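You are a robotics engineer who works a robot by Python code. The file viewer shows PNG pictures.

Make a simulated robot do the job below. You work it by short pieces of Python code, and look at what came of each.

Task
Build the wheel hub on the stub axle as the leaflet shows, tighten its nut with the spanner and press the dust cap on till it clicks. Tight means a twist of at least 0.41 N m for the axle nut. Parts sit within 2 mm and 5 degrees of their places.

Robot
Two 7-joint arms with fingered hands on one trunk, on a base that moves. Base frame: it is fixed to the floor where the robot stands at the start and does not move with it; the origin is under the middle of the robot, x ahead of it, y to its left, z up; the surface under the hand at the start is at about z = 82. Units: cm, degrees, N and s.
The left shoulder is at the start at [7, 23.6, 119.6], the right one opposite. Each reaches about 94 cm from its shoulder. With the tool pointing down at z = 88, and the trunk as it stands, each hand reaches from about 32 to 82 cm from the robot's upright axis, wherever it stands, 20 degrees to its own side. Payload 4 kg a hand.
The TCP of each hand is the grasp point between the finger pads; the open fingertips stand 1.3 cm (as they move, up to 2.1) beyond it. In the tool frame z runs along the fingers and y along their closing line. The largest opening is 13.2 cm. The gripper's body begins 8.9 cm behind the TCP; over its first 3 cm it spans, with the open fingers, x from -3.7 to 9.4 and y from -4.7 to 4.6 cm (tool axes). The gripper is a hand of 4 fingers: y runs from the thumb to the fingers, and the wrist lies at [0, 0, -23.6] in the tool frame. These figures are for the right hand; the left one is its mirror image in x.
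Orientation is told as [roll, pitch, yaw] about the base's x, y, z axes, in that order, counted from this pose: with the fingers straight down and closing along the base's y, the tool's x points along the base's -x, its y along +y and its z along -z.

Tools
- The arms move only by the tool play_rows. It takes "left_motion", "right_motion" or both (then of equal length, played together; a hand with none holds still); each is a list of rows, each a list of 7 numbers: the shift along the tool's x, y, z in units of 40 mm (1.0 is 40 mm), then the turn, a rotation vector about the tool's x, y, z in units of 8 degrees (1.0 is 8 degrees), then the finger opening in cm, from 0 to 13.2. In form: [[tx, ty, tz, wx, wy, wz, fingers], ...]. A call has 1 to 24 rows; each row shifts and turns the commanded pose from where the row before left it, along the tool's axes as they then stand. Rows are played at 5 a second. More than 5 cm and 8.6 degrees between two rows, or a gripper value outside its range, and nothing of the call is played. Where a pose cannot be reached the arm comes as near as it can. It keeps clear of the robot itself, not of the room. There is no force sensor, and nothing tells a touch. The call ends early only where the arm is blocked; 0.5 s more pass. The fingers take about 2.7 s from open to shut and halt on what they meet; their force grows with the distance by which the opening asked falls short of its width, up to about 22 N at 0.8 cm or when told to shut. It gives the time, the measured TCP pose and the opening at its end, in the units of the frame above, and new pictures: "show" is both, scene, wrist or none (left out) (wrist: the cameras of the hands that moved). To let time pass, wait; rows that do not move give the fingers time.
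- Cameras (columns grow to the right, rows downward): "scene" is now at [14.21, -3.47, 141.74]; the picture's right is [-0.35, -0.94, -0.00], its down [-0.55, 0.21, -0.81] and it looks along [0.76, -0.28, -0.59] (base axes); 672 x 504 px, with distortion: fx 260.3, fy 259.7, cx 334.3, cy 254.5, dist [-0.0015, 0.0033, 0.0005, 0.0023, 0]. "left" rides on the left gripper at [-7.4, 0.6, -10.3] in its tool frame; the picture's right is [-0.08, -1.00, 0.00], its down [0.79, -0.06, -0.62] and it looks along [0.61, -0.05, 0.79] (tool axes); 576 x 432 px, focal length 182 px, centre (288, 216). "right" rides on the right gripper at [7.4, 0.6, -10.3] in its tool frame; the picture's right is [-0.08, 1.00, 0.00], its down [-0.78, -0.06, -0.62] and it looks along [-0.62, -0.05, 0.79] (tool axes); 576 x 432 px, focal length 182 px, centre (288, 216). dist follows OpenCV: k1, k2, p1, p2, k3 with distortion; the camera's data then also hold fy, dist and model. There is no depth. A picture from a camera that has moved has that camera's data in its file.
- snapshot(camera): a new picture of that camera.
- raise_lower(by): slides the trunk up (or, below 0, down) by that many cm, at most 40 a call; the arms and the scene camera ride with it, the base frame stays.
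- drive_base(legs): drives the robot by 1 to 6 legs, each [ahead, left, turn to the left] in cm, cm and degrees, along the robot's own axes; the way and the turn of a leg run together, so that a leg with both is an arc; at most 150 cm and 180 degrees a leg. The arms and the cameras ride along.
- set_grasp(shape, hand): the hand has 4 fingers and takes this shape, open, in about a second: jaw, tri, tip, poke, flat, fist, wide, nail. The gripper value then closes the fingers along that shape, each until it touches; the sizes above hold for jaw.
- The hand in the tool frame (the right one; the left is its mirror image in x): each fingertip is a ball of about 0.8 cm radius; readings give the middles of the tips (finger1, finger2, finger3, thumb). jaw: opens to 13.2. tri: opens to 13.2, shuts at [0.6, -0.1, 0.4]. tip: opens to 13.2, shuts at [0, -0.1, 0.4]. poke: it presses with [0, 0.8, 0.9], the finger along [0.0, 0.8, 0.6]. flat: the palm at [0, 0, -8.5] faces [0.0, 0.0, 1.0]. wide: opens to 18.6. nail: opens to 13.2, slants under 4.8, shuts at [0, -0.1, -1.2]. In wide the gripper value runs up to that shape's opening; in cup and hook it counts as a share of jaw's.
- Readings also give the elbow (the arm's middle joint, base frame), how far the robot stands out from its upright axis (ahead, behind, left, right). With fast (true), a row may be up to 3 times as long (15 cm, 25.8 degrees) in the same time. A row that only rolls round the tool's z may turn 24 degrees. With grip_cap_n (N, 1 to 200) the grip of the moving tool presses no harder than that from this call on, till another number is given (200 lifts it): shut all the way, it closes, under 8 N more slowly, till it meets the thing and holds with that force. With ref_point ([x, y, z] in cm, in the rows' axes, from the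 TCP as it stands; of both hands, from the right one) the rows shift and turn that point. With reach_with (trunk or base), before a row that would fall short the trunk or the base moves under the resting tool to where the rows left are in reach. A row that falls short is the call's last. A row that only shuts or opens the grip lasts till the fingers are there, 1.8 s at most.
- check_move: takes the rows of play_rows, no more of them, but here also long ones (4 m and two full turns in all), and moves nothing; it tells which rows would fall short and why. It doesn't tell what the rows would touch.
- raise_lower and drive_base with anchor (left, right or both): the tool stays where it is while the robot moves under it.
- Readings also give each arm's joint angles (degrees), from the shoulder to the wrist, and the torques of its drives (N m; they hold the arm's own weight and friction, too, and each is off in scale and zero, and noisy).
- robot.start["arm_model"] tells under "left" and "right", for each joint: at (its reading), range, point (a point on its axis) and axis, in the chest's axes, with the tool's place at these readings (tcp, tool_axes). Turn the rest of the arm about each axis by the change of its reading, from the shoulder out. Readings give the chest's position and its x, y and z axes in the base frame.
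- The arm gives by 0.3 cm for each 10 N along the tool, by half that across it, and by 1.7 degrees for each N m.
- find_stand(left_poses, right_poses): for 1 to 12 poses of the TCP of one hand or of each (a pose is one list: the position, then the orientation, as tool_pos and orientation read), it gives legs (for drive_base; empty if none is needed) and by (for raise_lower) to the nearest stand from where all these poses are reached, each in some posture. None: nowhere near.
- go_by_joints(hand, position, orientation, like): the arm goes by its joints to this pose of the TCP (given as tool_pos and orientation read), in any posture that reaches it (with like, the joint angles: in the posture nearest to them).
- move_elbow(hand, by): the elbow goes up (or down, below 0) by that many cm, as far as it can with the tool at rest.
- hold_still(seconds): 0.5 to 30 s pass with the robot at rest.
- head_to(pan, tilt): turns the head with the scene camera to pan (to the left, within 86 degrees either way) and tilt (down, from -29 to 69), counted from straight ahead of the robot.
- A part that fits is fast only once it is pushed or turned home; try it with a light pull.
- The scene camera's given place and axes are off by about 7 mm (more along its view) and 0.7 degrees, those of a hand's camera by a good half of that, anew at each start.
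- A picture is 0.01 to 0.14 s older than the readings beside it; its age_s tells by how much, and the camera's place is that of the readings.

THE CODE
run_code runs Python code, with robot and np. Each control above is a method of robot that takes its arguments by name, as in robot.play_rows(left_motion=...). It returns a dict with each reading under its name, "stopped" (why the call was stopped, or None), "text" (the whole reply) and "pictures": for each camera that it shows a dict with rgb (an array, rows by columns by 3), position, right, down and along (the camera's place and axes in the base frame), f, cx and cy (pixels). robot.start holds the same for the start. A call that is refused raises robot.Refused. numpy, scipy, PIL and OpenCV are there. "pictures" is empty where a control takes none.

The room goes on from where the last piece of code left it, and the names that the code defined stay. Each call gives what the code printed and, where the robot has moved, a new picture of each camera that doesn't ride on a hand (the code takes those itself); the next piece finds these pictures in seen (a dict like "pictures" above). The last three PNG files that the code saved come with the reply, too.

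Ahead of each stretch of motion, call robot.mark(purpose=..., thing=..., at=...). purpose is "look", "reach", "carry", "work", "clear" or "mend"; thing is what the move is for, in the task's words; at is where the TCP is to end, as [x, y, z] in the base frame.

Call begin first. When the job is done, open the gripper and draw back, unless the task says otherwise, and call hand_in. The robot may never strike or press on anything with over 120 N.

Request:
begin()

```text
The code runs in /workdir/runs/start0.
time_s: 0.0
left_tool_pos: [48.59, -1.89, 120.11]
left_orientation: [0.1, 0.1, 0.0]
left_finger_gap: 13.18
left_shape: jaw
left_fingertips: [[-2.29, 7.35, 0.49], [-0.1, 7.37, 0.5], [2.28, 7.45, 0.46], [-0.02, -7.65, 0.36]]
left_joint angles: [150.5, -1.2, -121.9, 82.2, -69.3, 64.0, -102.5]
left_joint torques: [15.72, 6.35, 3.14, -6.49, -0.08, 0.0, -0.07]
left_elbow: [25.53, 19.97, 149.0]
right_tool_pos: [41.64, -35.55, 114.52]
right_orientation: [0.1, 0.1, 0.0]
right_finger_gap: 13.17
right_shape: jaw
right_fingertips: [[2.39, 7.37, 0.45], [0.03, 7.34, 0.46], [-2.27, 7.41, 0.49], [0.0, -7.53, 0.3]]
right_joint angles: [-5.4, 140.2, 21.8, 115.6, -72.5, 48.9, 46.4]
right_joint torques: [9.2, 5.68, 6.75, -8.21, -0.11, 0.05, 0.08]
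right_elbow: [12.51, -44.78, 146.76]
trunk travel left (down, up): [-67.5, 26.5]
robot x, y, heading: [0.09, 0.0, -0.4]
stands out: [58.6, 28.8, 30.2, 53.4]
chest position: [0.34, -0.09, 119.56]
chest axes: [[1.0, 0.0, -0.0027], [0.0, 1.0, 0.0014], [0.0027, -0.0014, 1.0]]
head pan, tilt: [-20.3, 36.1]
at 0 s; pictures: scene
```

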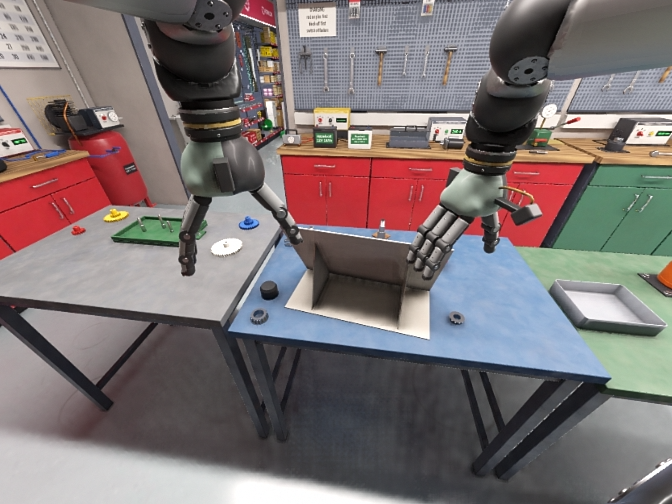

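```python
import numpy as np, cv2, json, os
from PIL import Image
print(robot.start.keys())
print(robot.start['arm_model'])
print([m for m in dir(robot) if not m.startswith('_')])
def save(p,name,scale=1,crop=None):
    a=p['rgb'] if isinstance(p,dict) else p
    a=np.asarray(a)
    if crop: a=a[crop[1]:crop[3],crop[0]:crop[2]]
    if scale!=1: a=cv2.resize(a,None,fx=scale,fy=scale,interpolation=cv2.INTER_CUBIC)
    Image.fromarray(a).save(name)
S=robot.snapshot(camera='scene')
print(S.keys()); print(S['text'])
sc=S['pictures']['scene']; print({k:v for k,v in sc.items() if k!='rgb'})
L=robot.snapshot(camera='left')['pictures']['left']
R=robot.snapshot(camera='right')['pictures']['right']
print({k:v for k,v in L.items() if k!='rgb'})
save(sc,'s.png',4,(220,190,520,380)); save(L,'l.png',2); save(R,'r.png',2)
```

```text
dict_keys(['stopped', 'text', 'time_s', 'left_tool_pos', 'left_orientation', 'left_finger_gap', 'left_shape', 'left_fingertips', 'left_joint angles', 'left_joint torques', 'left_elbow', 'right_tool_pos', 'right_orientation', 'right_finger_gap', 'right_shape', 'right_fingertips', 'right_joint angles', 'right_joint torques', 'right_elbow', 'trunk travel left (down, up)', 'robot x, y, heading', 'stands out', 'chest position', 'chest axes', 'head pan, tilt', 'pictures', 'arm_model'])
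{'left': {'at': [150.46, -1.15, -121.85, 82.19, -69.28, 63.96, -102.53], 'range': [[-66.0, 170.0], [-23.0, 147.0], [-147.0, 147.0], [2.0, 144.0], [-84.0, 84.0], [-115.0, 115.0], [-172.0, 172.0]], 'point': [[6.68, 16.4, 0.02], [6.68, 23.72, 0.01], [11.79, 23.52, 9.09], [25.13, 20.4, 29.42], [40.87, -2.95, 28.0], [47.76, -1.43, 24.58], [47.79, -1.44, 19.08]], 'axis': [[0.0, -1.0, 0.0014], [-0.8714, 0.0007, 0.4906], [-0.4905, 0.0189, -0.8712], [0.7453, 0.5271, -0.4083], [-0.4246, -0.0968, -0.9002], [-0.217, 0.9762, -0.0026], [-0.0043, 0.0017, 1.0]], 'slides': [False, False, False, False, False, False, False], 'tcp': [47.87, -1.47, 0.94], 'tool_axes': [[-1.0, 0.0, -0.0043], [0.0, 1.0, -0.0017], [0.0043, -0.0017, -1.0]]}, 'right': {'at': [-5.39, 140.23, 21.82, 115.63, -72.51, 48.89, 46.4], 'range': [[-66.0, 170.0], [-23.0, 147.0], [-147.0, 147.0], [2.0, 144.0], [-84.0, 84.0], [-115.0, 115.0], [-172.0, 172.0]], 'point': [[6.68, -16.06, 0.07], [6.68, -23.38, 0.08], [7.41, -30.04, 8.06], [12.08, -44.67, 27.17], [36.62, -31.13, 24.09], [40.92, -35.22, 18.96], [40.95, -35.23, 13.46]], 'axis': [[0.0, -1.0, 0.0014], [-0.9958, 0.0001, 0.0913], [0.0701, -0.6387, 0.7663], [-0.3159, 0.7144, 0.6244], [0.4726, -0.4521, 0.7565], [0.6898, 0.724, 0.0018], [0.0045, -0.0018, -1.0]], 'slides': [False, False, False, False, False, False, False], 'tcp': [41.03, -35.26, -4.68], 'tool_axes': [[-1.0, 0.0002, -0.0045], [0.0002, 1.0, -0.0018], [0.0045, -0.0018, -1.0]]}}
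['Refused', 'start']
dict_keys(['stopped', 'text', 'taken', 'pictures'])
taken
{'position': array([ 14.21,  -3.47, 141.74]), 'right': array([-3.474e-01, -9.377e-01, -4.000e-04]), 'down': array([-0.5544,  0.2057, -0.8064]), 'along': array([ 0.7563, -0.2799, -0.5913]), 'f': 260.3, 'cx': 334.3, 'cy': 254.5, 'fy': 259.7, 'dist': array([-0.0015,  0.0033,  0.0005,  0.0023,  0.    ]), 'model': 'radial', 'age_s': 0.021}
{'position': array([ 56.17,  -1.18, 130.46]), 'right': array([ 7.76e-02, -9.97e-01, -5.00e-04]), 'down': array([-0.7841, -0.0613,  0.6176]), 'along': array([-0.6158, -0.0475, -0.7865]), 'f': 181.9, 'cx': 288.0, 'cy': 216.0, 'age_s': 0.042}
at 0 s; pictures: s.png, l.png, r.png
```

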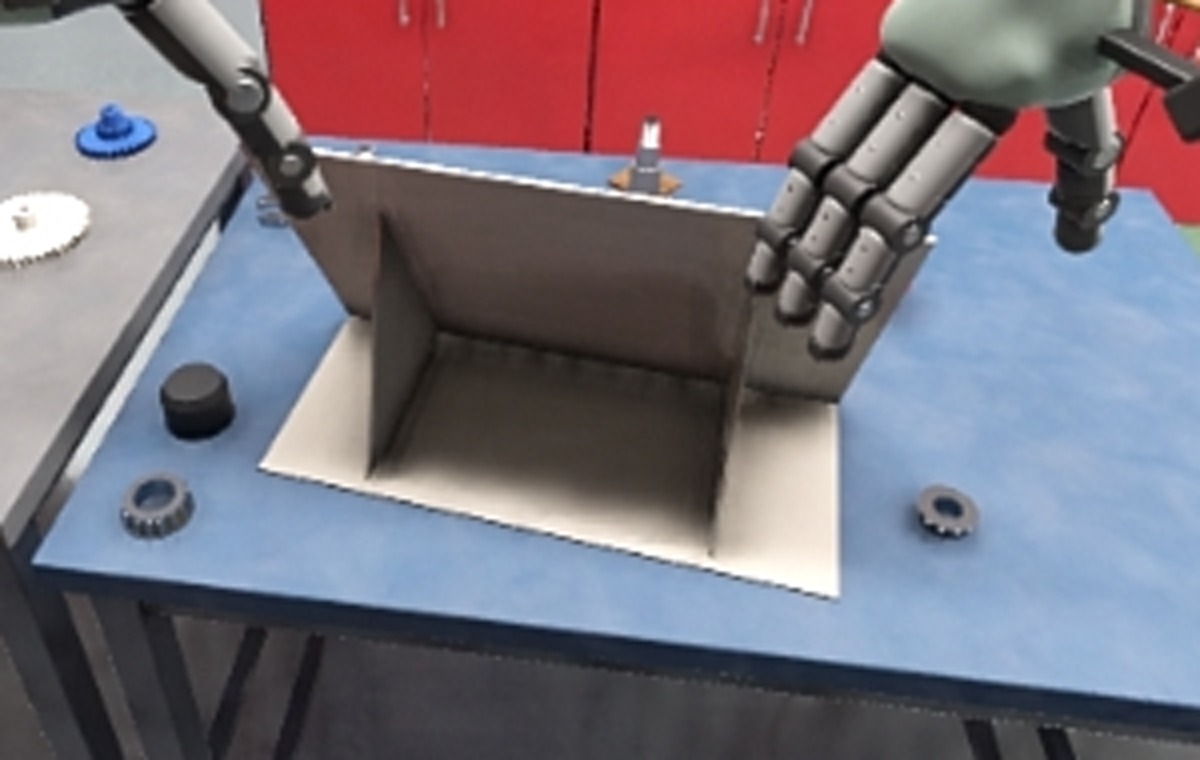

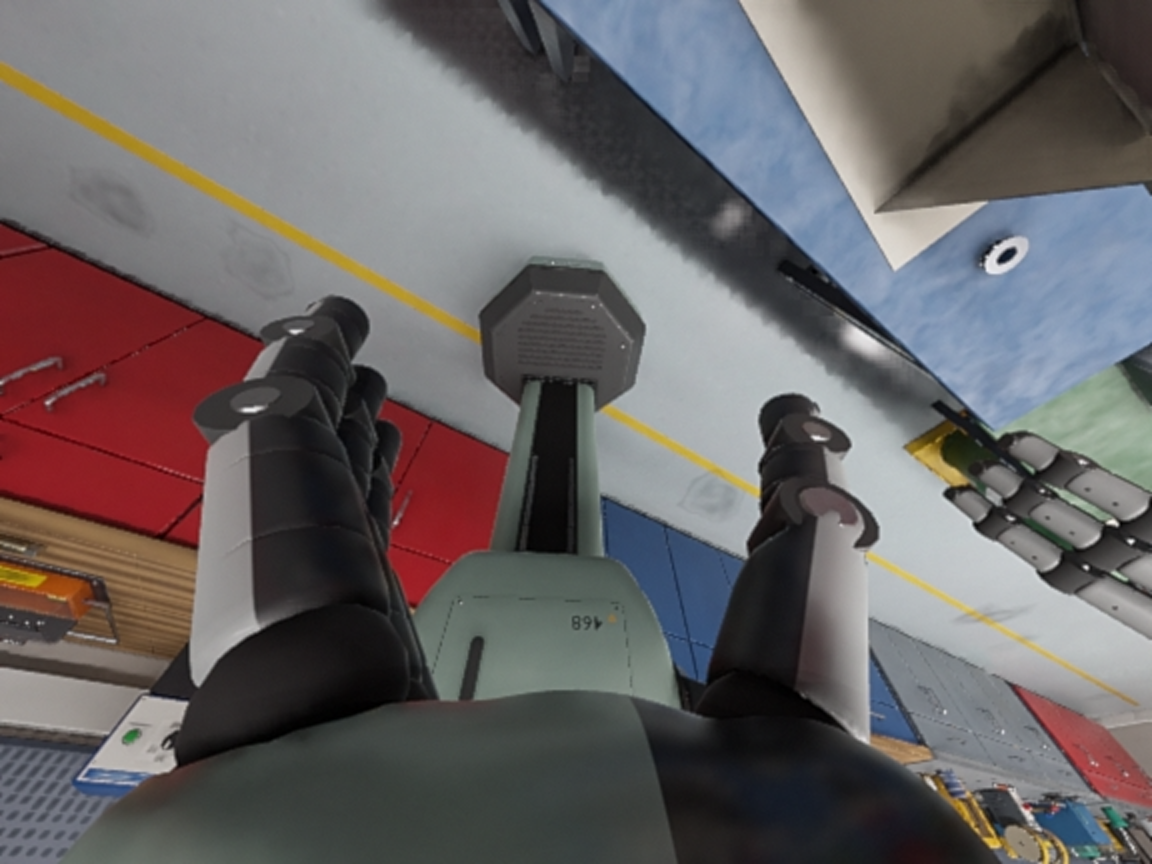

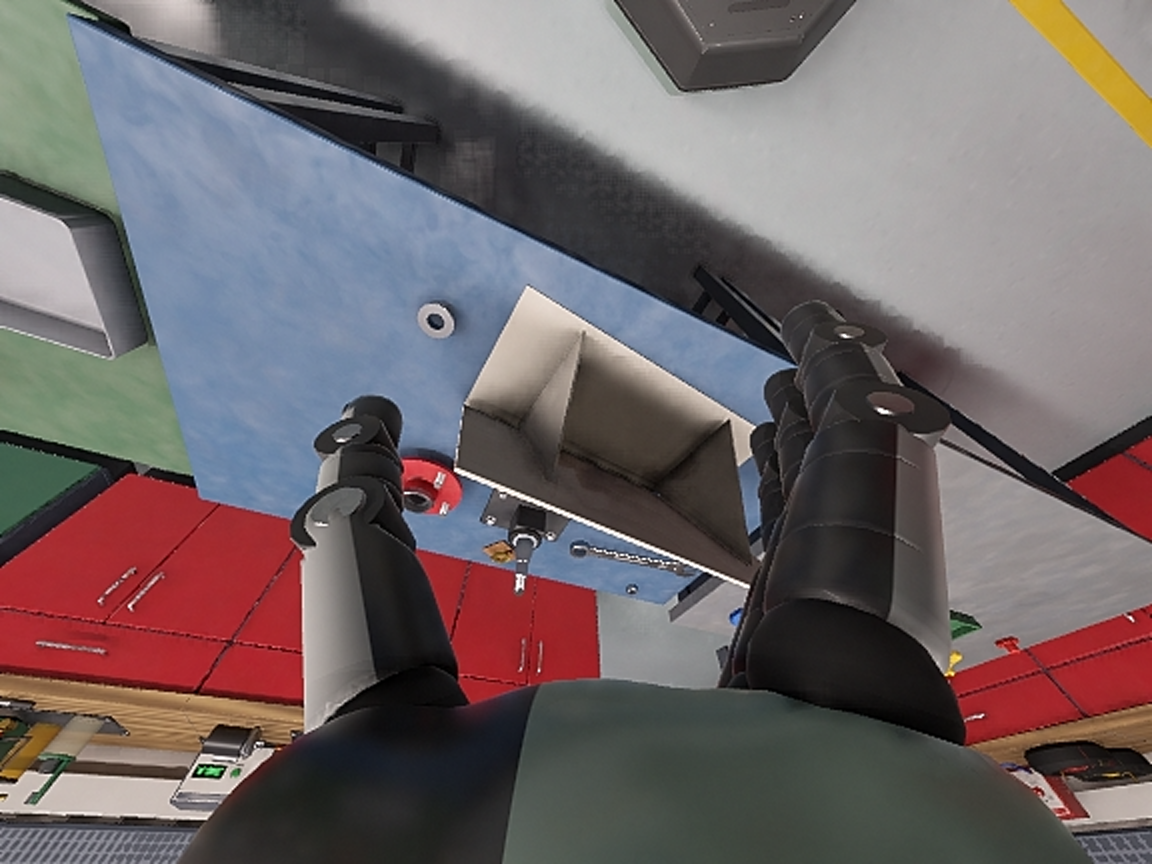

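```python
def ray(p,u,v):
    if 'dist' in p and p.get('dist') is not None:
        K=np.array([[p['f'],0,p['cx']],[0,p.get('fy',p['f']),p['cy']],[0,0,1]])
        x,y=cv2.undistortPoints(np.array([[[u,v]]],float),K,np.array(p['dist'],float))[0,0]
    else:
        x,y=(u-p['cx'])/p['f'],(v-p['cy'])/p['f']
    d=np.array(p['along'])+x*np.array(p['right'])+y*np.array(p['down'])
    return np.array(p['position'],float),d/np.linalg.norm(d)
def onz(p,u,v,z=82.):
    o,d=ray(p,u,v); return o+d*(z-o[2])/d[2]
def proj(p,X):
    X=np.atleast_2d(np.array(X,float))-np.array(p['position'])
    c=np.stack([X@np.array(p['right']),X@np.array(p['down']),X@np.array(p['along'])],1)
    if p.get('dist') is not None:
        K=np.array([[p['f'],0,p['cx']],[0,p.get('fy',p['f']),p['cy']],[0,0,1]])
        return cv2.projectPoints(c,np.zeros(3),np.zeros(3),K,np.array(p['dist'],float))[0][:,0]
    return np.stack([p['cx']+p['f']*c[:,0]/c[:,2],p['cy']+p['f']*c[:,1]/c[:,2]],1)
def tri(obs):
    A=np.zeros((3,3));b=np.zeros(3)
    for p,u,v in obs:
        o,d=ray(p,u,v);M=np.eye(3)-np.outer(d,d);A+=M;b+=M@o
    X=np.linalg.solve(A,b)
    return X,[float(np.linalg.norm(proj(p,X)[0]-[u,v])) for p,u,v in obs]
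np.set_printoptions(precision=2,suppress=True)
for n,(u,v) in dict(bl_nl=(229,331),bl_nr=(610,379),bl_fr=(508,238),bl_fl=(283,225),gr_nl=(0,297),gr_nr=(222,321),gr_fl=(112,205),gr_far_left=(0,260),gn_fr=(672,257),gn_nr=(672,391),bear1=(259,317),cap=(269,291),bear2=(456,318),st_nl=(285,306),st_nr=(429,339),stf_r=(429,291)).items():
    print(n,onz(sc,u,v))
for n,(u,v) in dict(cab1=(296,228),cab2=(540,248),cabl=(0,250),cabl2=(110,208)).items(): print(n,onz(sc,u,v,0))
print(tri([(sc,456.5,317.5),(R,218,160),(L,502,128)]))
print(tri([(sc,429,339),(R,264,143),(L,448,135)]))
print(tri([(sc,382.5,220),(R,260,296)]))
save(sc,'s.png',2)
```

```text
bl_nl [67.09  8.15 82.  ]
bl_nr [ 22.16 -74.83  82.  ]
bl_fr [  76.21 -104.74   82.  ]
bl_fl [120.41 -17.6   82.  ]
gr_nl [106.32  75.98  82.  ]
gr_nr [71.45  9.91 82.  ]
gr_fl [173.11  63.03  82.  ]
gr_far_left [131.51  88.16  82.  ]
gn_fr [  44.89 -150.76   82.  ]
gn_nr [ 15.83 -84.49  82.  ]
bear1 [69.24 -0.31 82.  ]
cap [79.12 -4.77 82.  ]
bear2 [ 49.02 -54.    82.  ]
st_nl [70.85 -8.34 82.  ]
st_nr [ 45.74 -42.2   82.  ]
stf_r [ 61.06 -53.61  82.  ]
cab1 [254.9 -48.8   0. ]
cab2 [ 137.61 -257.02    0.  ]
cabl [312.76 223.71   0.  ]
cabl2 [382.13 154.07   0.  ]
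(array([ 49.3 , -53.67,  82.21]), [1.939304961806857, 2.696939385277575, 3.4166425511115777])
(array([ 46.46, -42.15,  81.49]), [2.397311128366165, 2.9621528737903176, 3.5866880005586066])
(array([ 83.41, -46.91,  97.99]), [0.05140678752843346, 0.054412859275945975])
at 0 s; pictures: s.png
```

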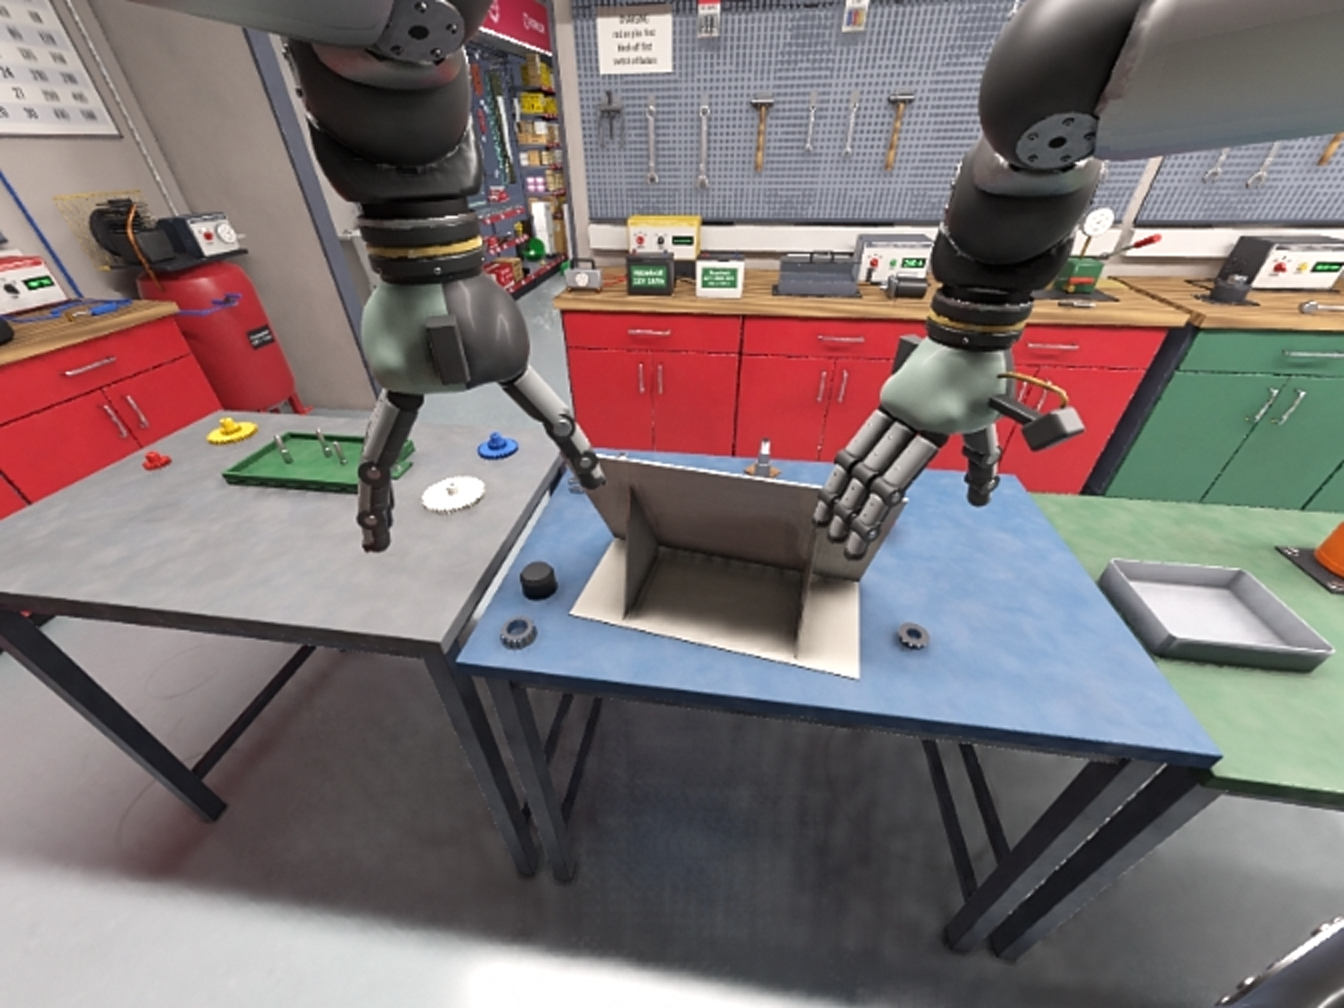

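```python
robot.mark(purpose='look',thing='way round the tables to the leaflet',at=[48.6,-1.9,120.1])
r=robot.head_to(pan=40,tilt=30)
h1=r['pictures']['scene']; save(h1,'s.png',2)
print(r['text'])
```

```text
time_s: 1.7
left_tool_pos: [48.57, -1.86, 120.14]
left_orientation: [0.1, 0.1, 0.0]
left_finger_gap: 13.18
left_shape: jaw
left_fingertips: [[-2.29, 7.35, 0.49], [-0.1, 7.37, 0.5], [2.28, 7.45, 0.46], [-0.02, -7.65, 0.36]]
left_joint angles: [150.5, -1.2, -122.0, 82.1, -69.3, 64.1, -102.7]
left_joint torques: [15.31, 6.12, 3.0, -6.53, -0.02, 0.07, -0.06]
left_elbow: [25.55, 19.91, 149.17]
right_tool_pos: [41.64, -35.53, 114.51]
right_orientation: [0.1, 0.1, 0.0]
right_finger_gap: 13.17
right_shape: jaw
right_fingertips: [[2.39, 7.37, 0.45], [0.03, 7.34, 0.46], [-2.27, 7.41, 0.49], [0.0, -7.53, 0.3]]
right_joint angles: [-5.4, 140.2, 21.8, 115.6, -72.5, 49.0, 46.4]
right_joint torques: [9.19, 5.59, 6.79, -8.14, -0.14, 0.03, 0.11]
right_elbow: [12.51, -44.78, 146.76]
trunk travel left (down, up): [-67.5, 26.5]
robot x, y, heading: [0.09, 0.0, -0.4]
stands out: [58.6, 28.8, 30.2, 53.4]
chest position: [0.34, -0.09, 119.56]
chest axes: [[1.0, 0.0, -0.0027], [0.0, 1.0, 0.0014], [0.0027, -0.0014, 1.0]]
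head pan, tilt: [39.9, 29.9]
at 2 s; pictures: scene, s.png
```

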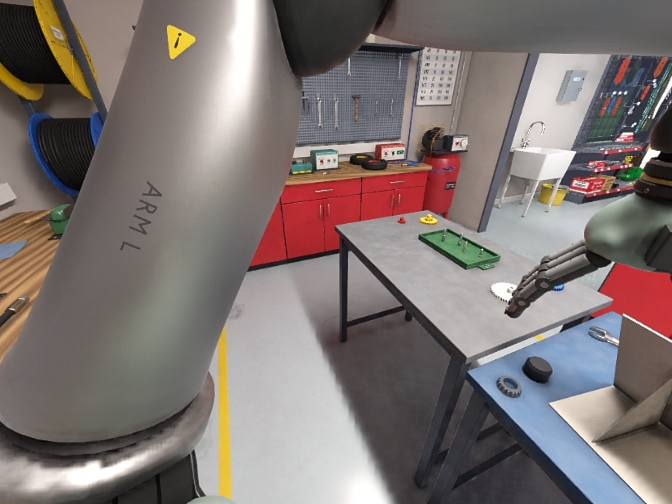

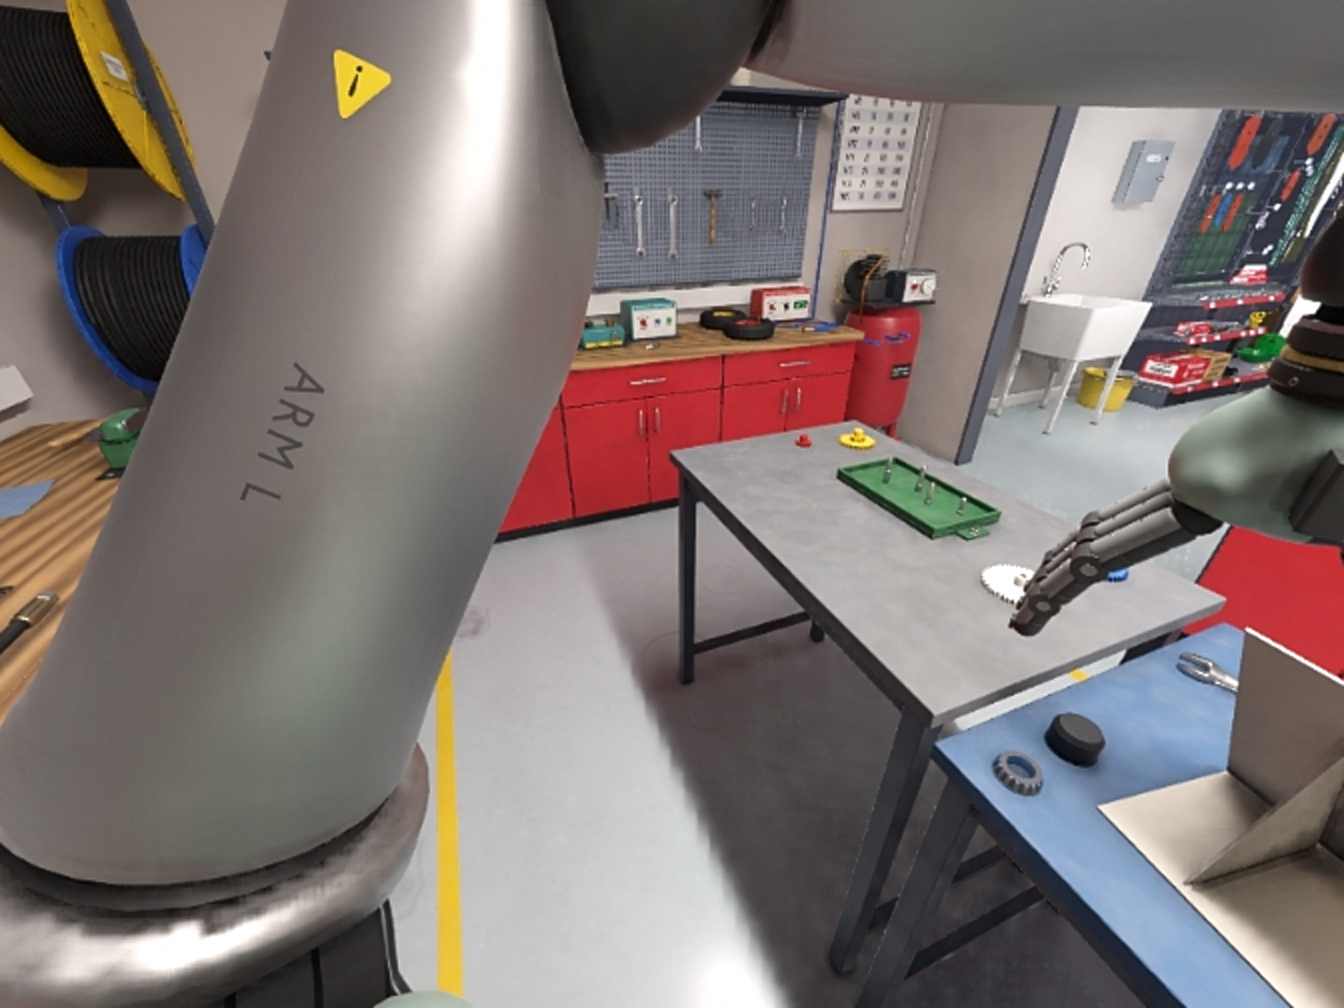

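```python
th=np.radians(-28.4); N=np.array([np.cos(th),np.sin(th),0]); T=np.array([-np.sin(th),np.cos(th),0])
def tb(X): return np.array([X@N,X@T,X[2]])
for n,(u,v,z) in dict(gr_nl=(335,226,82),gr_fl=(429,210,82),gr_nr=(467,362,82),gr_fr=(612,300,82),bl_nl=(467,373,82),legnl=(343,342,0),cabfloor1=(248,272,0),cabfloor2=(335,253,0),cabtop=(285,186,90),cabtopR=(432,168,90),doorpost=(480,232,0),comp=(448,222,0),yl=(222,330,0),yl2=(225,490,0),bench=(20,213,90),bench2=(50,225,90),bench3=(0,352,90)).items():
    X=onz(h1,u,v,z);print(n,X,tb(X))
for n,(u,v,z) in dict(bl_nl=(229,331,82),bl_nr=(610,379,82),bl_fr=(508,238,82),bl_fl=(283,225,82),gr_fl=(112,205,82),cabtopL=(278,151,90),cabtopR=(590,161,90),cabf=(540,248,0),cabLtop=(88,156,90),cabLtop2=(0,183,90)).items():
    X=onz(sc,u,v,z);print(n,X,tb(X))
for n,(u,v,z) in dict(y1=(0,35,0),y2=(240,167,0),y3=(568,352,0),c1=(0,110,0),c2=(120,165,0),c3=(330,258,0),c4=(520,345,0)).items():
    X=onz(L,u,v,z);print(n,X,tb(X))
```

```text
gr_nl [118.97  94.52  82.  ] [ 59.7  139.73  82.  ]
gr_fl [178.54  63.39  82.  ] [126.9  140.68  82.  ]
gr_nr [71.6  8.6 82. ] [58.89 41.62 82.  ]
gr_fr [131.43 -22.66  82.  ] [126.39  42.58  82.  ]
bl_nl [68.1   7.59 82.  ] [56.29 39.06 82.  ]
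legnl [112.91  82.48   0.  ] [ 60.1  126.25   0.  ]
cabfloor1 [121.45 208.35   0.  ] [  7.74 241.04   0.  ]
cabfloor2 [205.25 166.51   0.  ] [101.36 244.09   0.  ]
cabtop [138.17 159.3   90.  ] [ 45.78 205.84  90.  ]
cabtopR [268.41  99.15  90.  ] [188.95 214.88  90.  ]
doorpost [365.65  58.44   0.  ] [293.85 225.32   0.  ]
comp [372.74 101.39   0.  ] [279.66 266.48   0.  ]
yl [ 64.85 157.34   0.  ] [-17.79 169.25   0.  ]
yl2 [17.74 71.85  0.  ] [-18.57  71.64   0.  ]
bench [  5.17 232.89  90.  ] [-106.22  207.32   90.  ]
bench2 [ 13.31 196.32  90.  ] [-81.66 179.03  90.  ]
bench3 [-6.78 97.66 90.  ] [-52.41  82.68  90.  ]
bl_nl [67.09  8.15 82.  ] [55.13 39.08 82.  ]
bl_nr [ 22.16 -74.83  82.  ] [ 55.08 -55.28  82.  ]
bl_fr [  76.21 -104.74   82.  ] [116.86 -55.88  82.  ]
bl_fl [120.41 -17.6   82.  ] [114.29  41.78  82.  ]
gr_fl [173.11  63.03  82.  ] [122.3  137.78  82.  ]
cabtopL [216.58 -33.92  90.  ] [206.64  73.17  90.  ]
cabtopR [ 119.6  -219.93   90.  ] [ 209.81 -136.58   90.  ]
cabf [ 137.61 -257.02    0.  ] [ 243.29 -160.64    0.  ]
cabLtop [250.82  93.82  90.  ] [176.01 201.83  90.  ]
cabLtop2 [204.74 118.75  90.  ] [123.62 201.84  90.  ]
y1 [ 60.04 147.15   0.  ] [-17.17 158.     0.  ]
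y2 [-2.03 30.6   0.  ] [-16.34  25.95   0.  ]
y3 [-377.71 -653.66    0.  ] [ -21.36 -754.64    0.  ]
c1 [ 24.09 177.24   0.  ] [-63.11 167.36   0.  ]
c2 [ -7.43 119.94   0.  ] [-63.58 101.97   0.  ]
c3 [-101.62  -60.3     0.  ] [ -60.71 -101.38    0.  ]
c4 [-344.72 -510.31    0.  ] [ -60.52 -612.85    0.  ]
at 2 s; pictures: none, as the robot has not moved
```

```python
def leg_to(cur,goal):
    # cur, goal: x,y,heading in base frame -> constant-twist leg
    dth=np.radians(goal[2]-cur[2]); h=np.radians(cur[2])
    d=np.array(goal[:2])-np.array(cur[:2]); d=np.array([[np.cos(h),np.sin(h)],[-np.sin(h),np.cos(h)]])@d
    if abs(dth)>1e-4:
        a=np.sin(dth)/dth;b=(1-np.cos(dth))/dth; d=np.linalg.solve([[a,-b],[b,a]],d)
    return [float(d[0]),float(d[1]),float(np.degrees(dth))]
def tf(n,t,h): X=n*N+t*T; return [X[0],X[1],h-28.4]
print(tri([(sc,453,249.5),(R,228,234)]))
cur=r['robot x, y, heading']
g=tf(-7,48,90); lg=leg_to(cur,g); print(g,lg)
robot.mark(purpose='reach',thing='front side of the table with the stub axle',at=[95,-50,115])
r=robot.head_to(pan=-15,tilt=36)
r=robot.drive_base(legs=[lg])
print(r['stopped'],r['robot x, y, heading'],r['time_s'])
```

```text
(array([ 48.1 , -42.99, 109.69]), [0.01377696438375323, 0.04144086712798801])
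[np.float64(16.672422025306894), np.float64(45.55250096108952), 61.6] [39.35342506171265, 32.321859987844284, 62.0]
None [15.75, 46.25, 65.0] 7.2
at 7 s; pictures: scene
```

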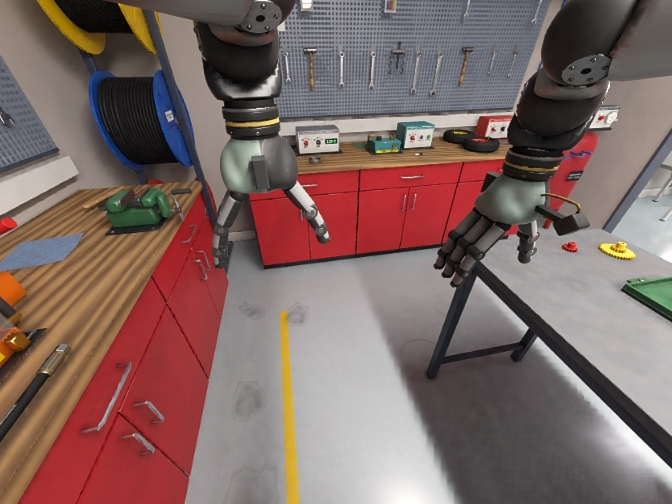

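```python
h2=seen['scene']; print({k:v for k,v in h2.items() if k!='rgb'})
for n,(u,v,z) in dict(legnl=(432,379,0),legfl=(516,362,0),cab1=(264,269,0),cab2=(445,246,0),cabL1=(208,380,0),cabL2=(187,490,0),yl=(283,312,0),cabtop=(360,168,82),gr_nl=(462,256,82),gr_e=(672,455,82)).items():
    X=onz(h2,u,v,z);print(n,X,tb(X))
print(tri([(h1,343,342),(h2,432,379)]),tri([(h1,402,220),(h2,570,246),(sc,78,231)]),tri([(h1,428,218),(h2,619,249),(sc,115,214)]))
save(h2,'s.png',2)
```

```text
{'position': array([ 23.83,  58.53, 141.76]), 'right': array([ 0.77, -0.64, -0.  ]), 'down': array([-0.38, -0.45, -0.81]), 'along': array([ 0.52,  0.62, -0.59]), 'f': 260.3, 'cx': 334.3, 'cy': 254.5, 'fy': 259.7, 'dist': array([-0.,  0.,  0.,  0.,  0.]), 'model': 'radial', 'age_s': 0.036}
legnl [114.29  82.44   0.  ] [ 61.33 126.88   0.  ]
legfl [161.13  56.96   0.  ] [114.65 126.74   0.  ]
cab1 [ 88.06 230.09   0.  ] [-31.97 244.28   0.  ]
cab2 [238.8  150.01   0.  ] [138.71 245.54   0.  ]
cabL1 [ 17.99 161.66   0.  ] [-61.07 150.76   0.  ]
cabL2 [ -4.28 120.15   0.  ] [-60.91 103.65   0.  ]
yl [ 75.7  177.76   0.  ] [-17.96 192.37   0.  ]
cabtop [157.52 190.37  82.  ] [ 48.01 242.38  82.  ]
gr_nl [113.27  89.16  82.  ] [ 57.23 132.31  82.  ]
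gr_e [83.76 31.97 82.  ] [58.48 67.96 82.  ]
(array([113.47,  82.44,   0.22]), [0.8749312764483204, 1.0572028805045768]) (array([139.43,  64.15,  87.04]), [1.1693142400872567, 3.46368557832434, 3.6814292369230617]) (array([147.84,  52.75,  88.42]), [0.7091181166221957, 2.8082943429610285, 2.665465441265742])
at 7 s; pictures: s.png
```

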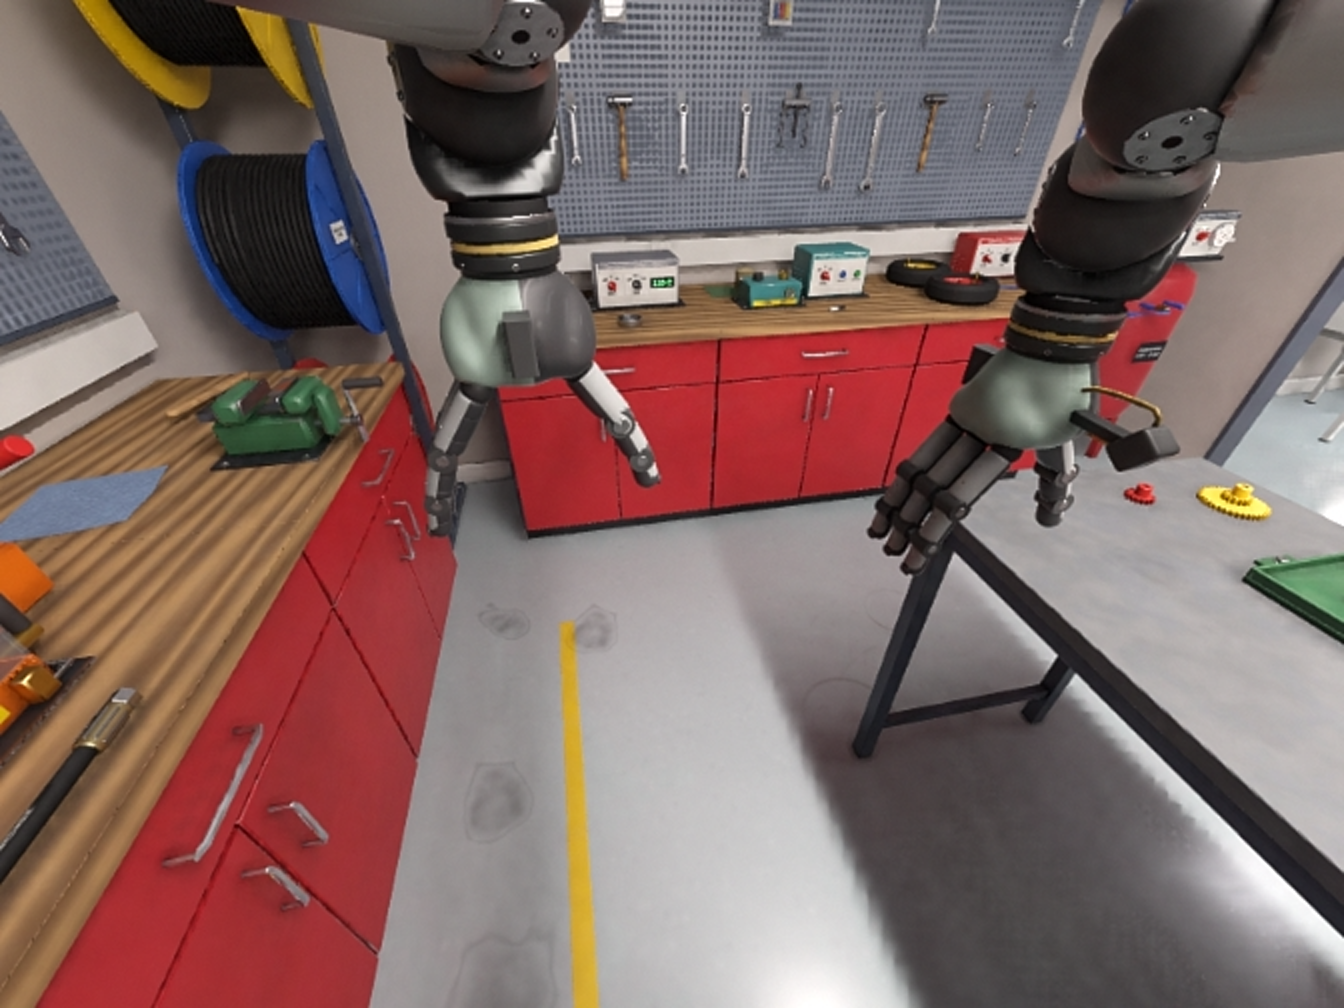

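```python
cur=r['robot x, y, heading']
wp=[tf(-2,122,90),tf(60,184,2),tf(120,184,-4)]
legs=[];c=cur
for g in wp: legs.append(leg_to(c,g)); c=g
print(legs)
r=robot.drive_base(legs=legs)
p=r['robot x, y, heading'];print(r['stopped'],p,tb(np.array([p[0],p[1],0])),p[2]+28.4,r['time_s'])
```

```text
[[73.62123601535197, -8.331788798013953, -3.399999999999999], [96.91685396745108, -1.6916899786404236, -88.0], [60.01828187166266, 1.0476230069499657, -6.000000000000001]]
None [191.55, 105.39, -30.7] [118.37 183.81   0.  ] -2.3000000000000007 20.7
at 21 s; pictures: scene
```

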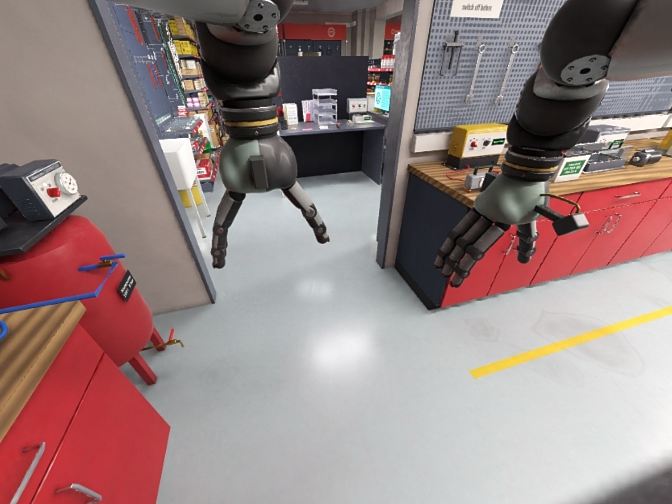

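```python
cur=r['robot x, y, heading']
wp=[tf(178,126,-90),tf(172,45,-125)]
legs=[];c=cur
for g in wp: legs.append(leg_to(c,g)); c=g
print(legs)
r=robot.drive_base(legs=legs)
p=r['robot x, y, heading'];print(r['stopped'],p,tb(np.array([p[0],p[1],0])),p[2]+28.4,r['time_s'])
h3=r['pictures']['scene'];save(h3,'s.png',2)
```

```text
[[91.69374559908147, 3.2606058925308377, -87.7], [80.29798479832829, 18.927791103780073, -35.0]]
None [176.23, -42.43, -152.8] [175.2  46.5   0. ] -124.4 30.9
at 31 s; pictures: scene, s.png
```

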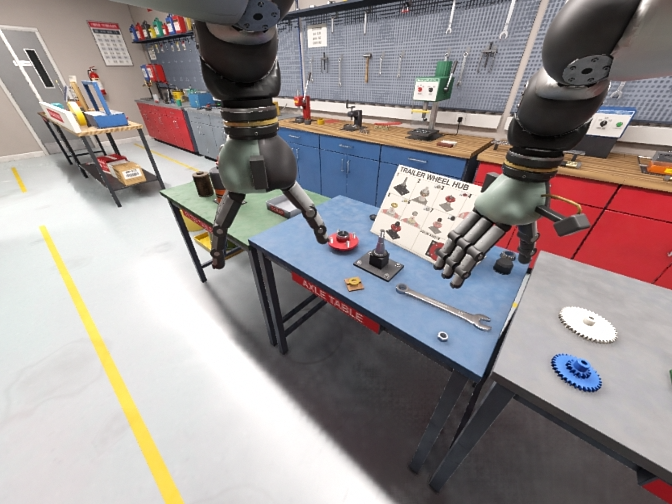

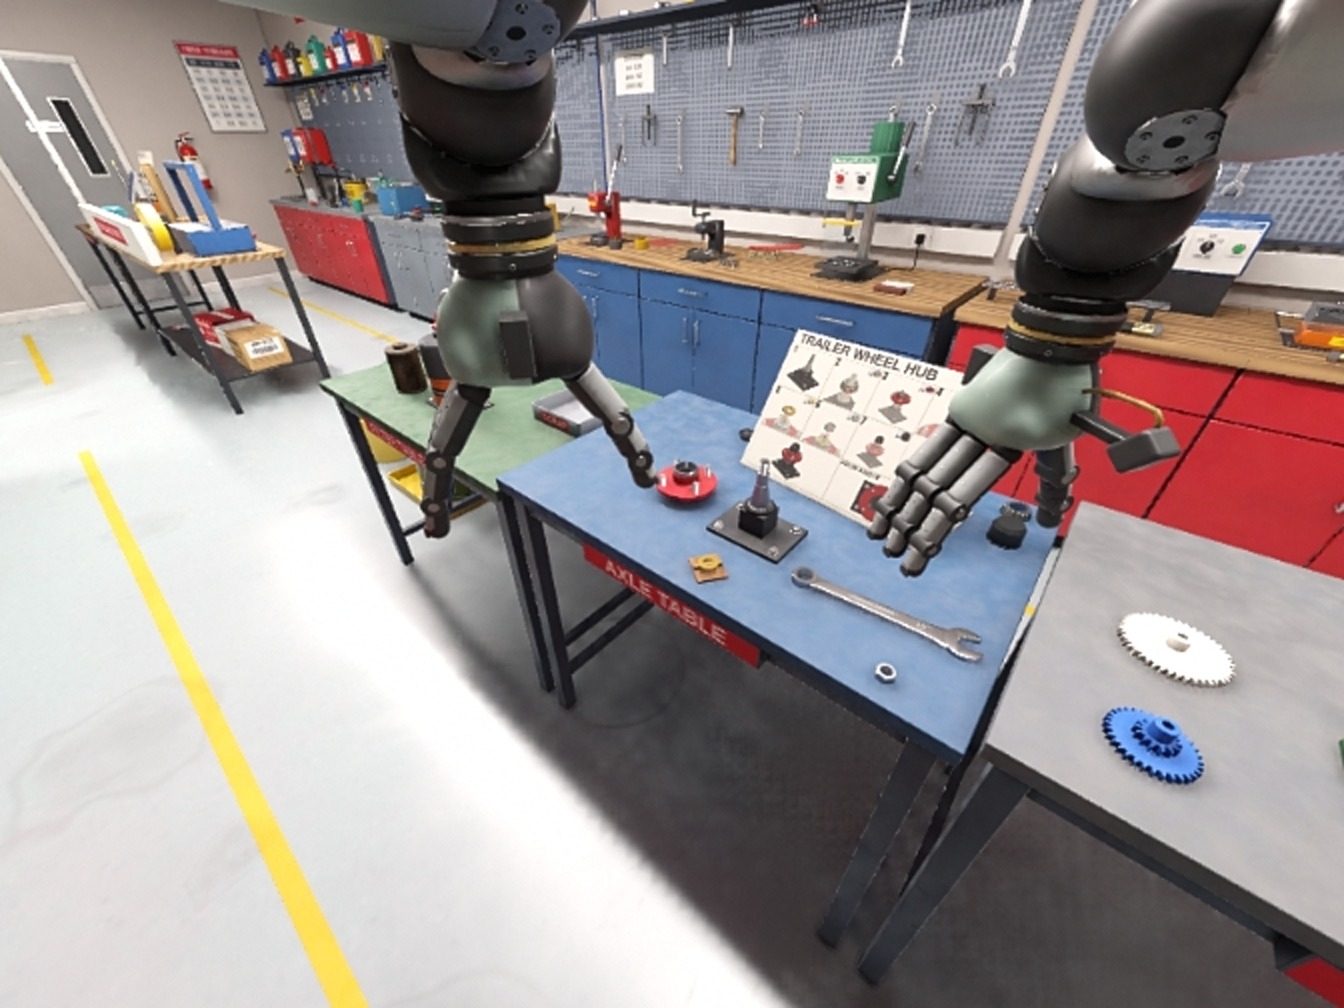

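```python
for n,(u,v,z) in dict(cornerL=(249,241,82),cornerR=(481,377,82),hub=(343,243,84),axle=(379,262,84),washer=(354,282,83.5),ring=(402,288,82.5),open=(482,322,82.5),nut=(442.5,336,82.7),cap=(503,266,83),bear=(507,255,83),leafBL=(370,231,82),p1=(354,264,83),p2=(388,280,83),p3=(403,266,83)).items():
    X=onz(h3,u,v,z);print(n,X,tb(X))
X=tri([(sc,382.5,220),(R,260,296),(h3,382.5,230)]);print(X,tb(X[0]))
X=tri([(R,228,234),(h3,399,165)]);print(X,tb(X[0]))
X=tri([(sc,298,227),(h1,623,315)]);print(X,tb(X[0]))
X=tri([(sc,269,287),(h1,538,365),(h3,503.5,262)]);print(X,tb(X[0]))
R3=robot.snapshot(camera='right')['pictures']['right'];save(R3,'r.png',2)
save(h3,'s.png',6,(320,155,530,350))
```

```text
cornerL [  80.49 -100.89   82.  ] [118.79 -50.46  82.  ]
cornerR [123.27 -19.59  82.  ] [117.75  41.4   82.  ]
hub [ 76.71 -61.4   84.  ] [ 96.68 -17.52  84.  ]
axle [ 86.24 -46.37  84.  ] [97.91  0.23 84.  ]
washer [ 98.24 -53.65  83.5 ] [111.93  -0.47  83.5 ]
ring [ 96.72 -37.96  82.5 ] [103.14  12.61  82.5 ]
open [106.21 -15.74  82.5 ] [100.91  36.67  82.5 ]
nut [113.71 -27.29  82.7 ] [113.    30.07  82.7 ]
cap [77.93 -2.67 83.  ] [69.83 34.72 83.  ]
bear [70.31  0.81 83.  ] [61.46 34.16 83.  ]
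leafBL [ 61.73 -51.97  82.  ] [ 79.02 -16.35  82.  ]
p1 [ 88.03 -55.18  83.  ] [103.68  -6.67  83.  ]
p2 [ 94.28 -42.66  83.  ] [103.23   7.32  83.  ]
p3 [ 85.48 -37.74  83.  ] [93.15  7.46 83.  ]
(array([ 84.88, -47.17,  97.03]), [1.6953732007066815, 0.6871769692306264, 2.101209966046048]) [97.1  -1.13 97.03]
(array([ 49.5 , -43.51, 108.09]), [2.434686936916989, 0.6938913899326552]) [ 64.24 -14.73 108.09]
(array([106.41, -20.96,  89.56]), [4.192294858905948, 6.118917776300443]) [103.57  32.18  89.56]
(array([78.59, -4.69, 85.19]), [2.5834244779843214, 4.138526187574973, 3.8132018061058552]) [71.36 33.25 85.19]
at 31 s; pictures: r.png, s.png
```

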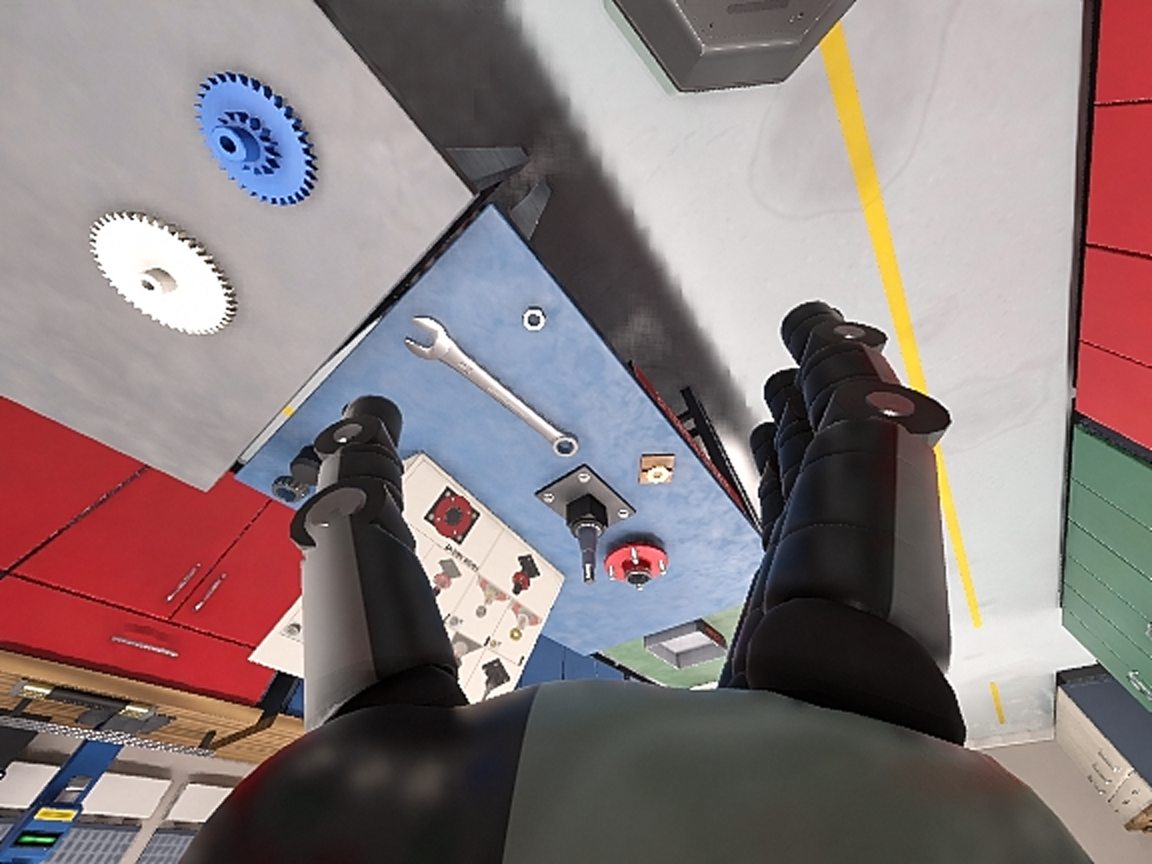

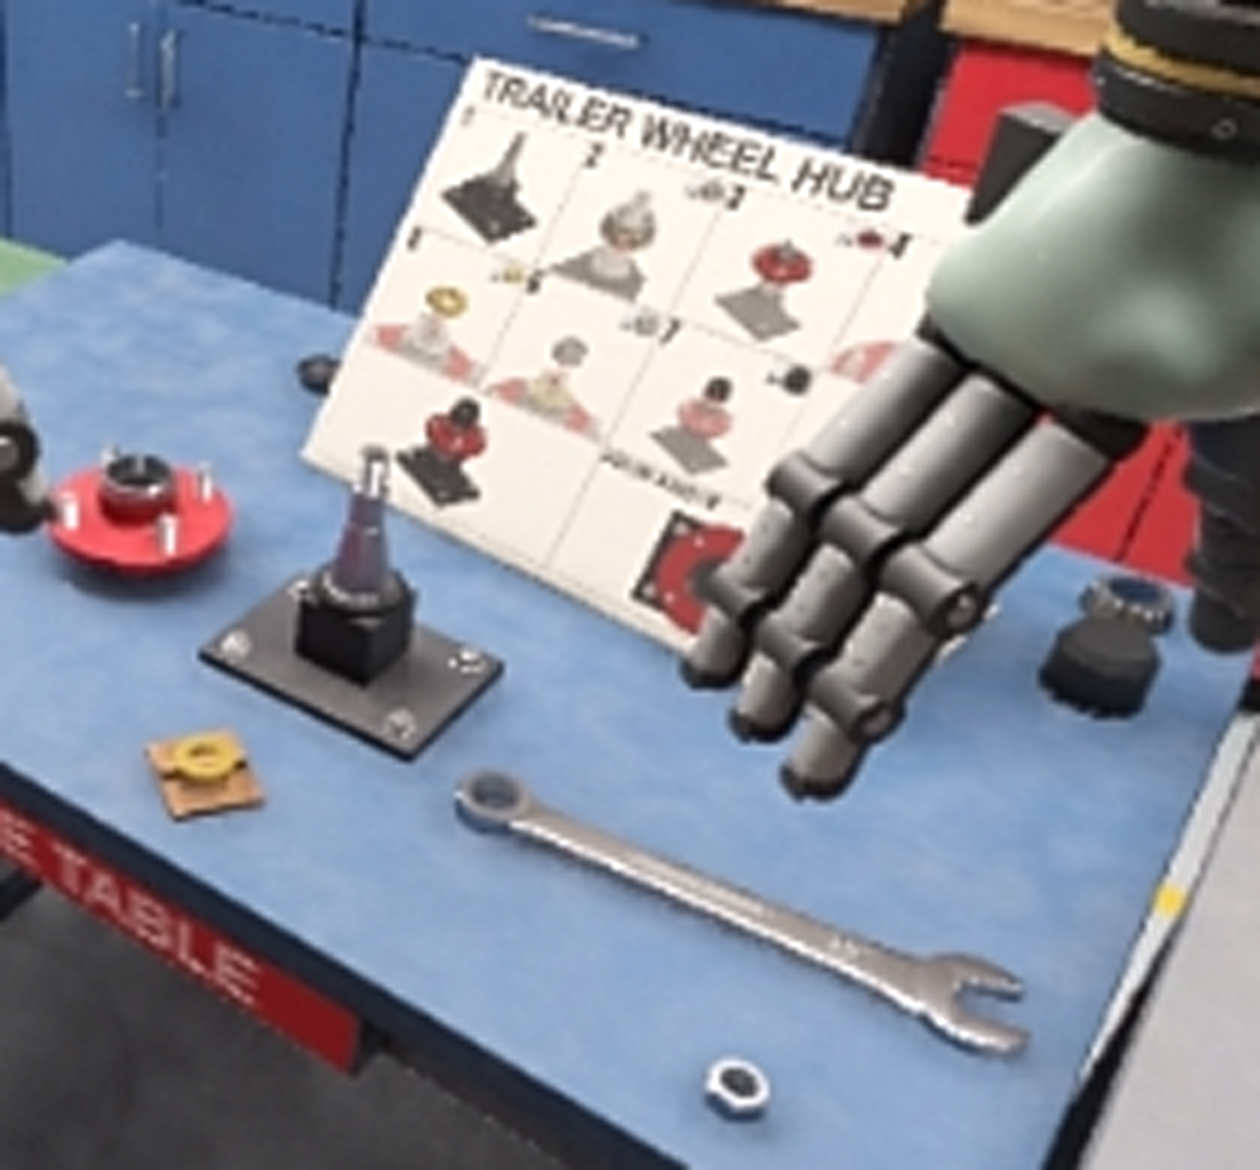

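```python
def P(n,t,z): return (n*N+t*T+np.array([0,0,z])).tolist()
Y=151.6
for lp,rp in [([P(69,-24,83)+[0,0,Y],P(97,-1,100)+[0,0,Y],P(96.7,-17.5,85)+[0,0,Y]],[P(61,33.5,83)+[0,0,Y],P(97,-1,100)+[0,0,Y],P(97,-1,90)+[0,0,Y]])]:
    f=robot.find_stand(left_poses=lp,right_poses=rp); print(f['text'])
```

```text
legs: [[60.0, -15.0, 0.0], [0.0, 0.0, -30.0]]
by: -10.0
at 31 s; pictures: scene
```

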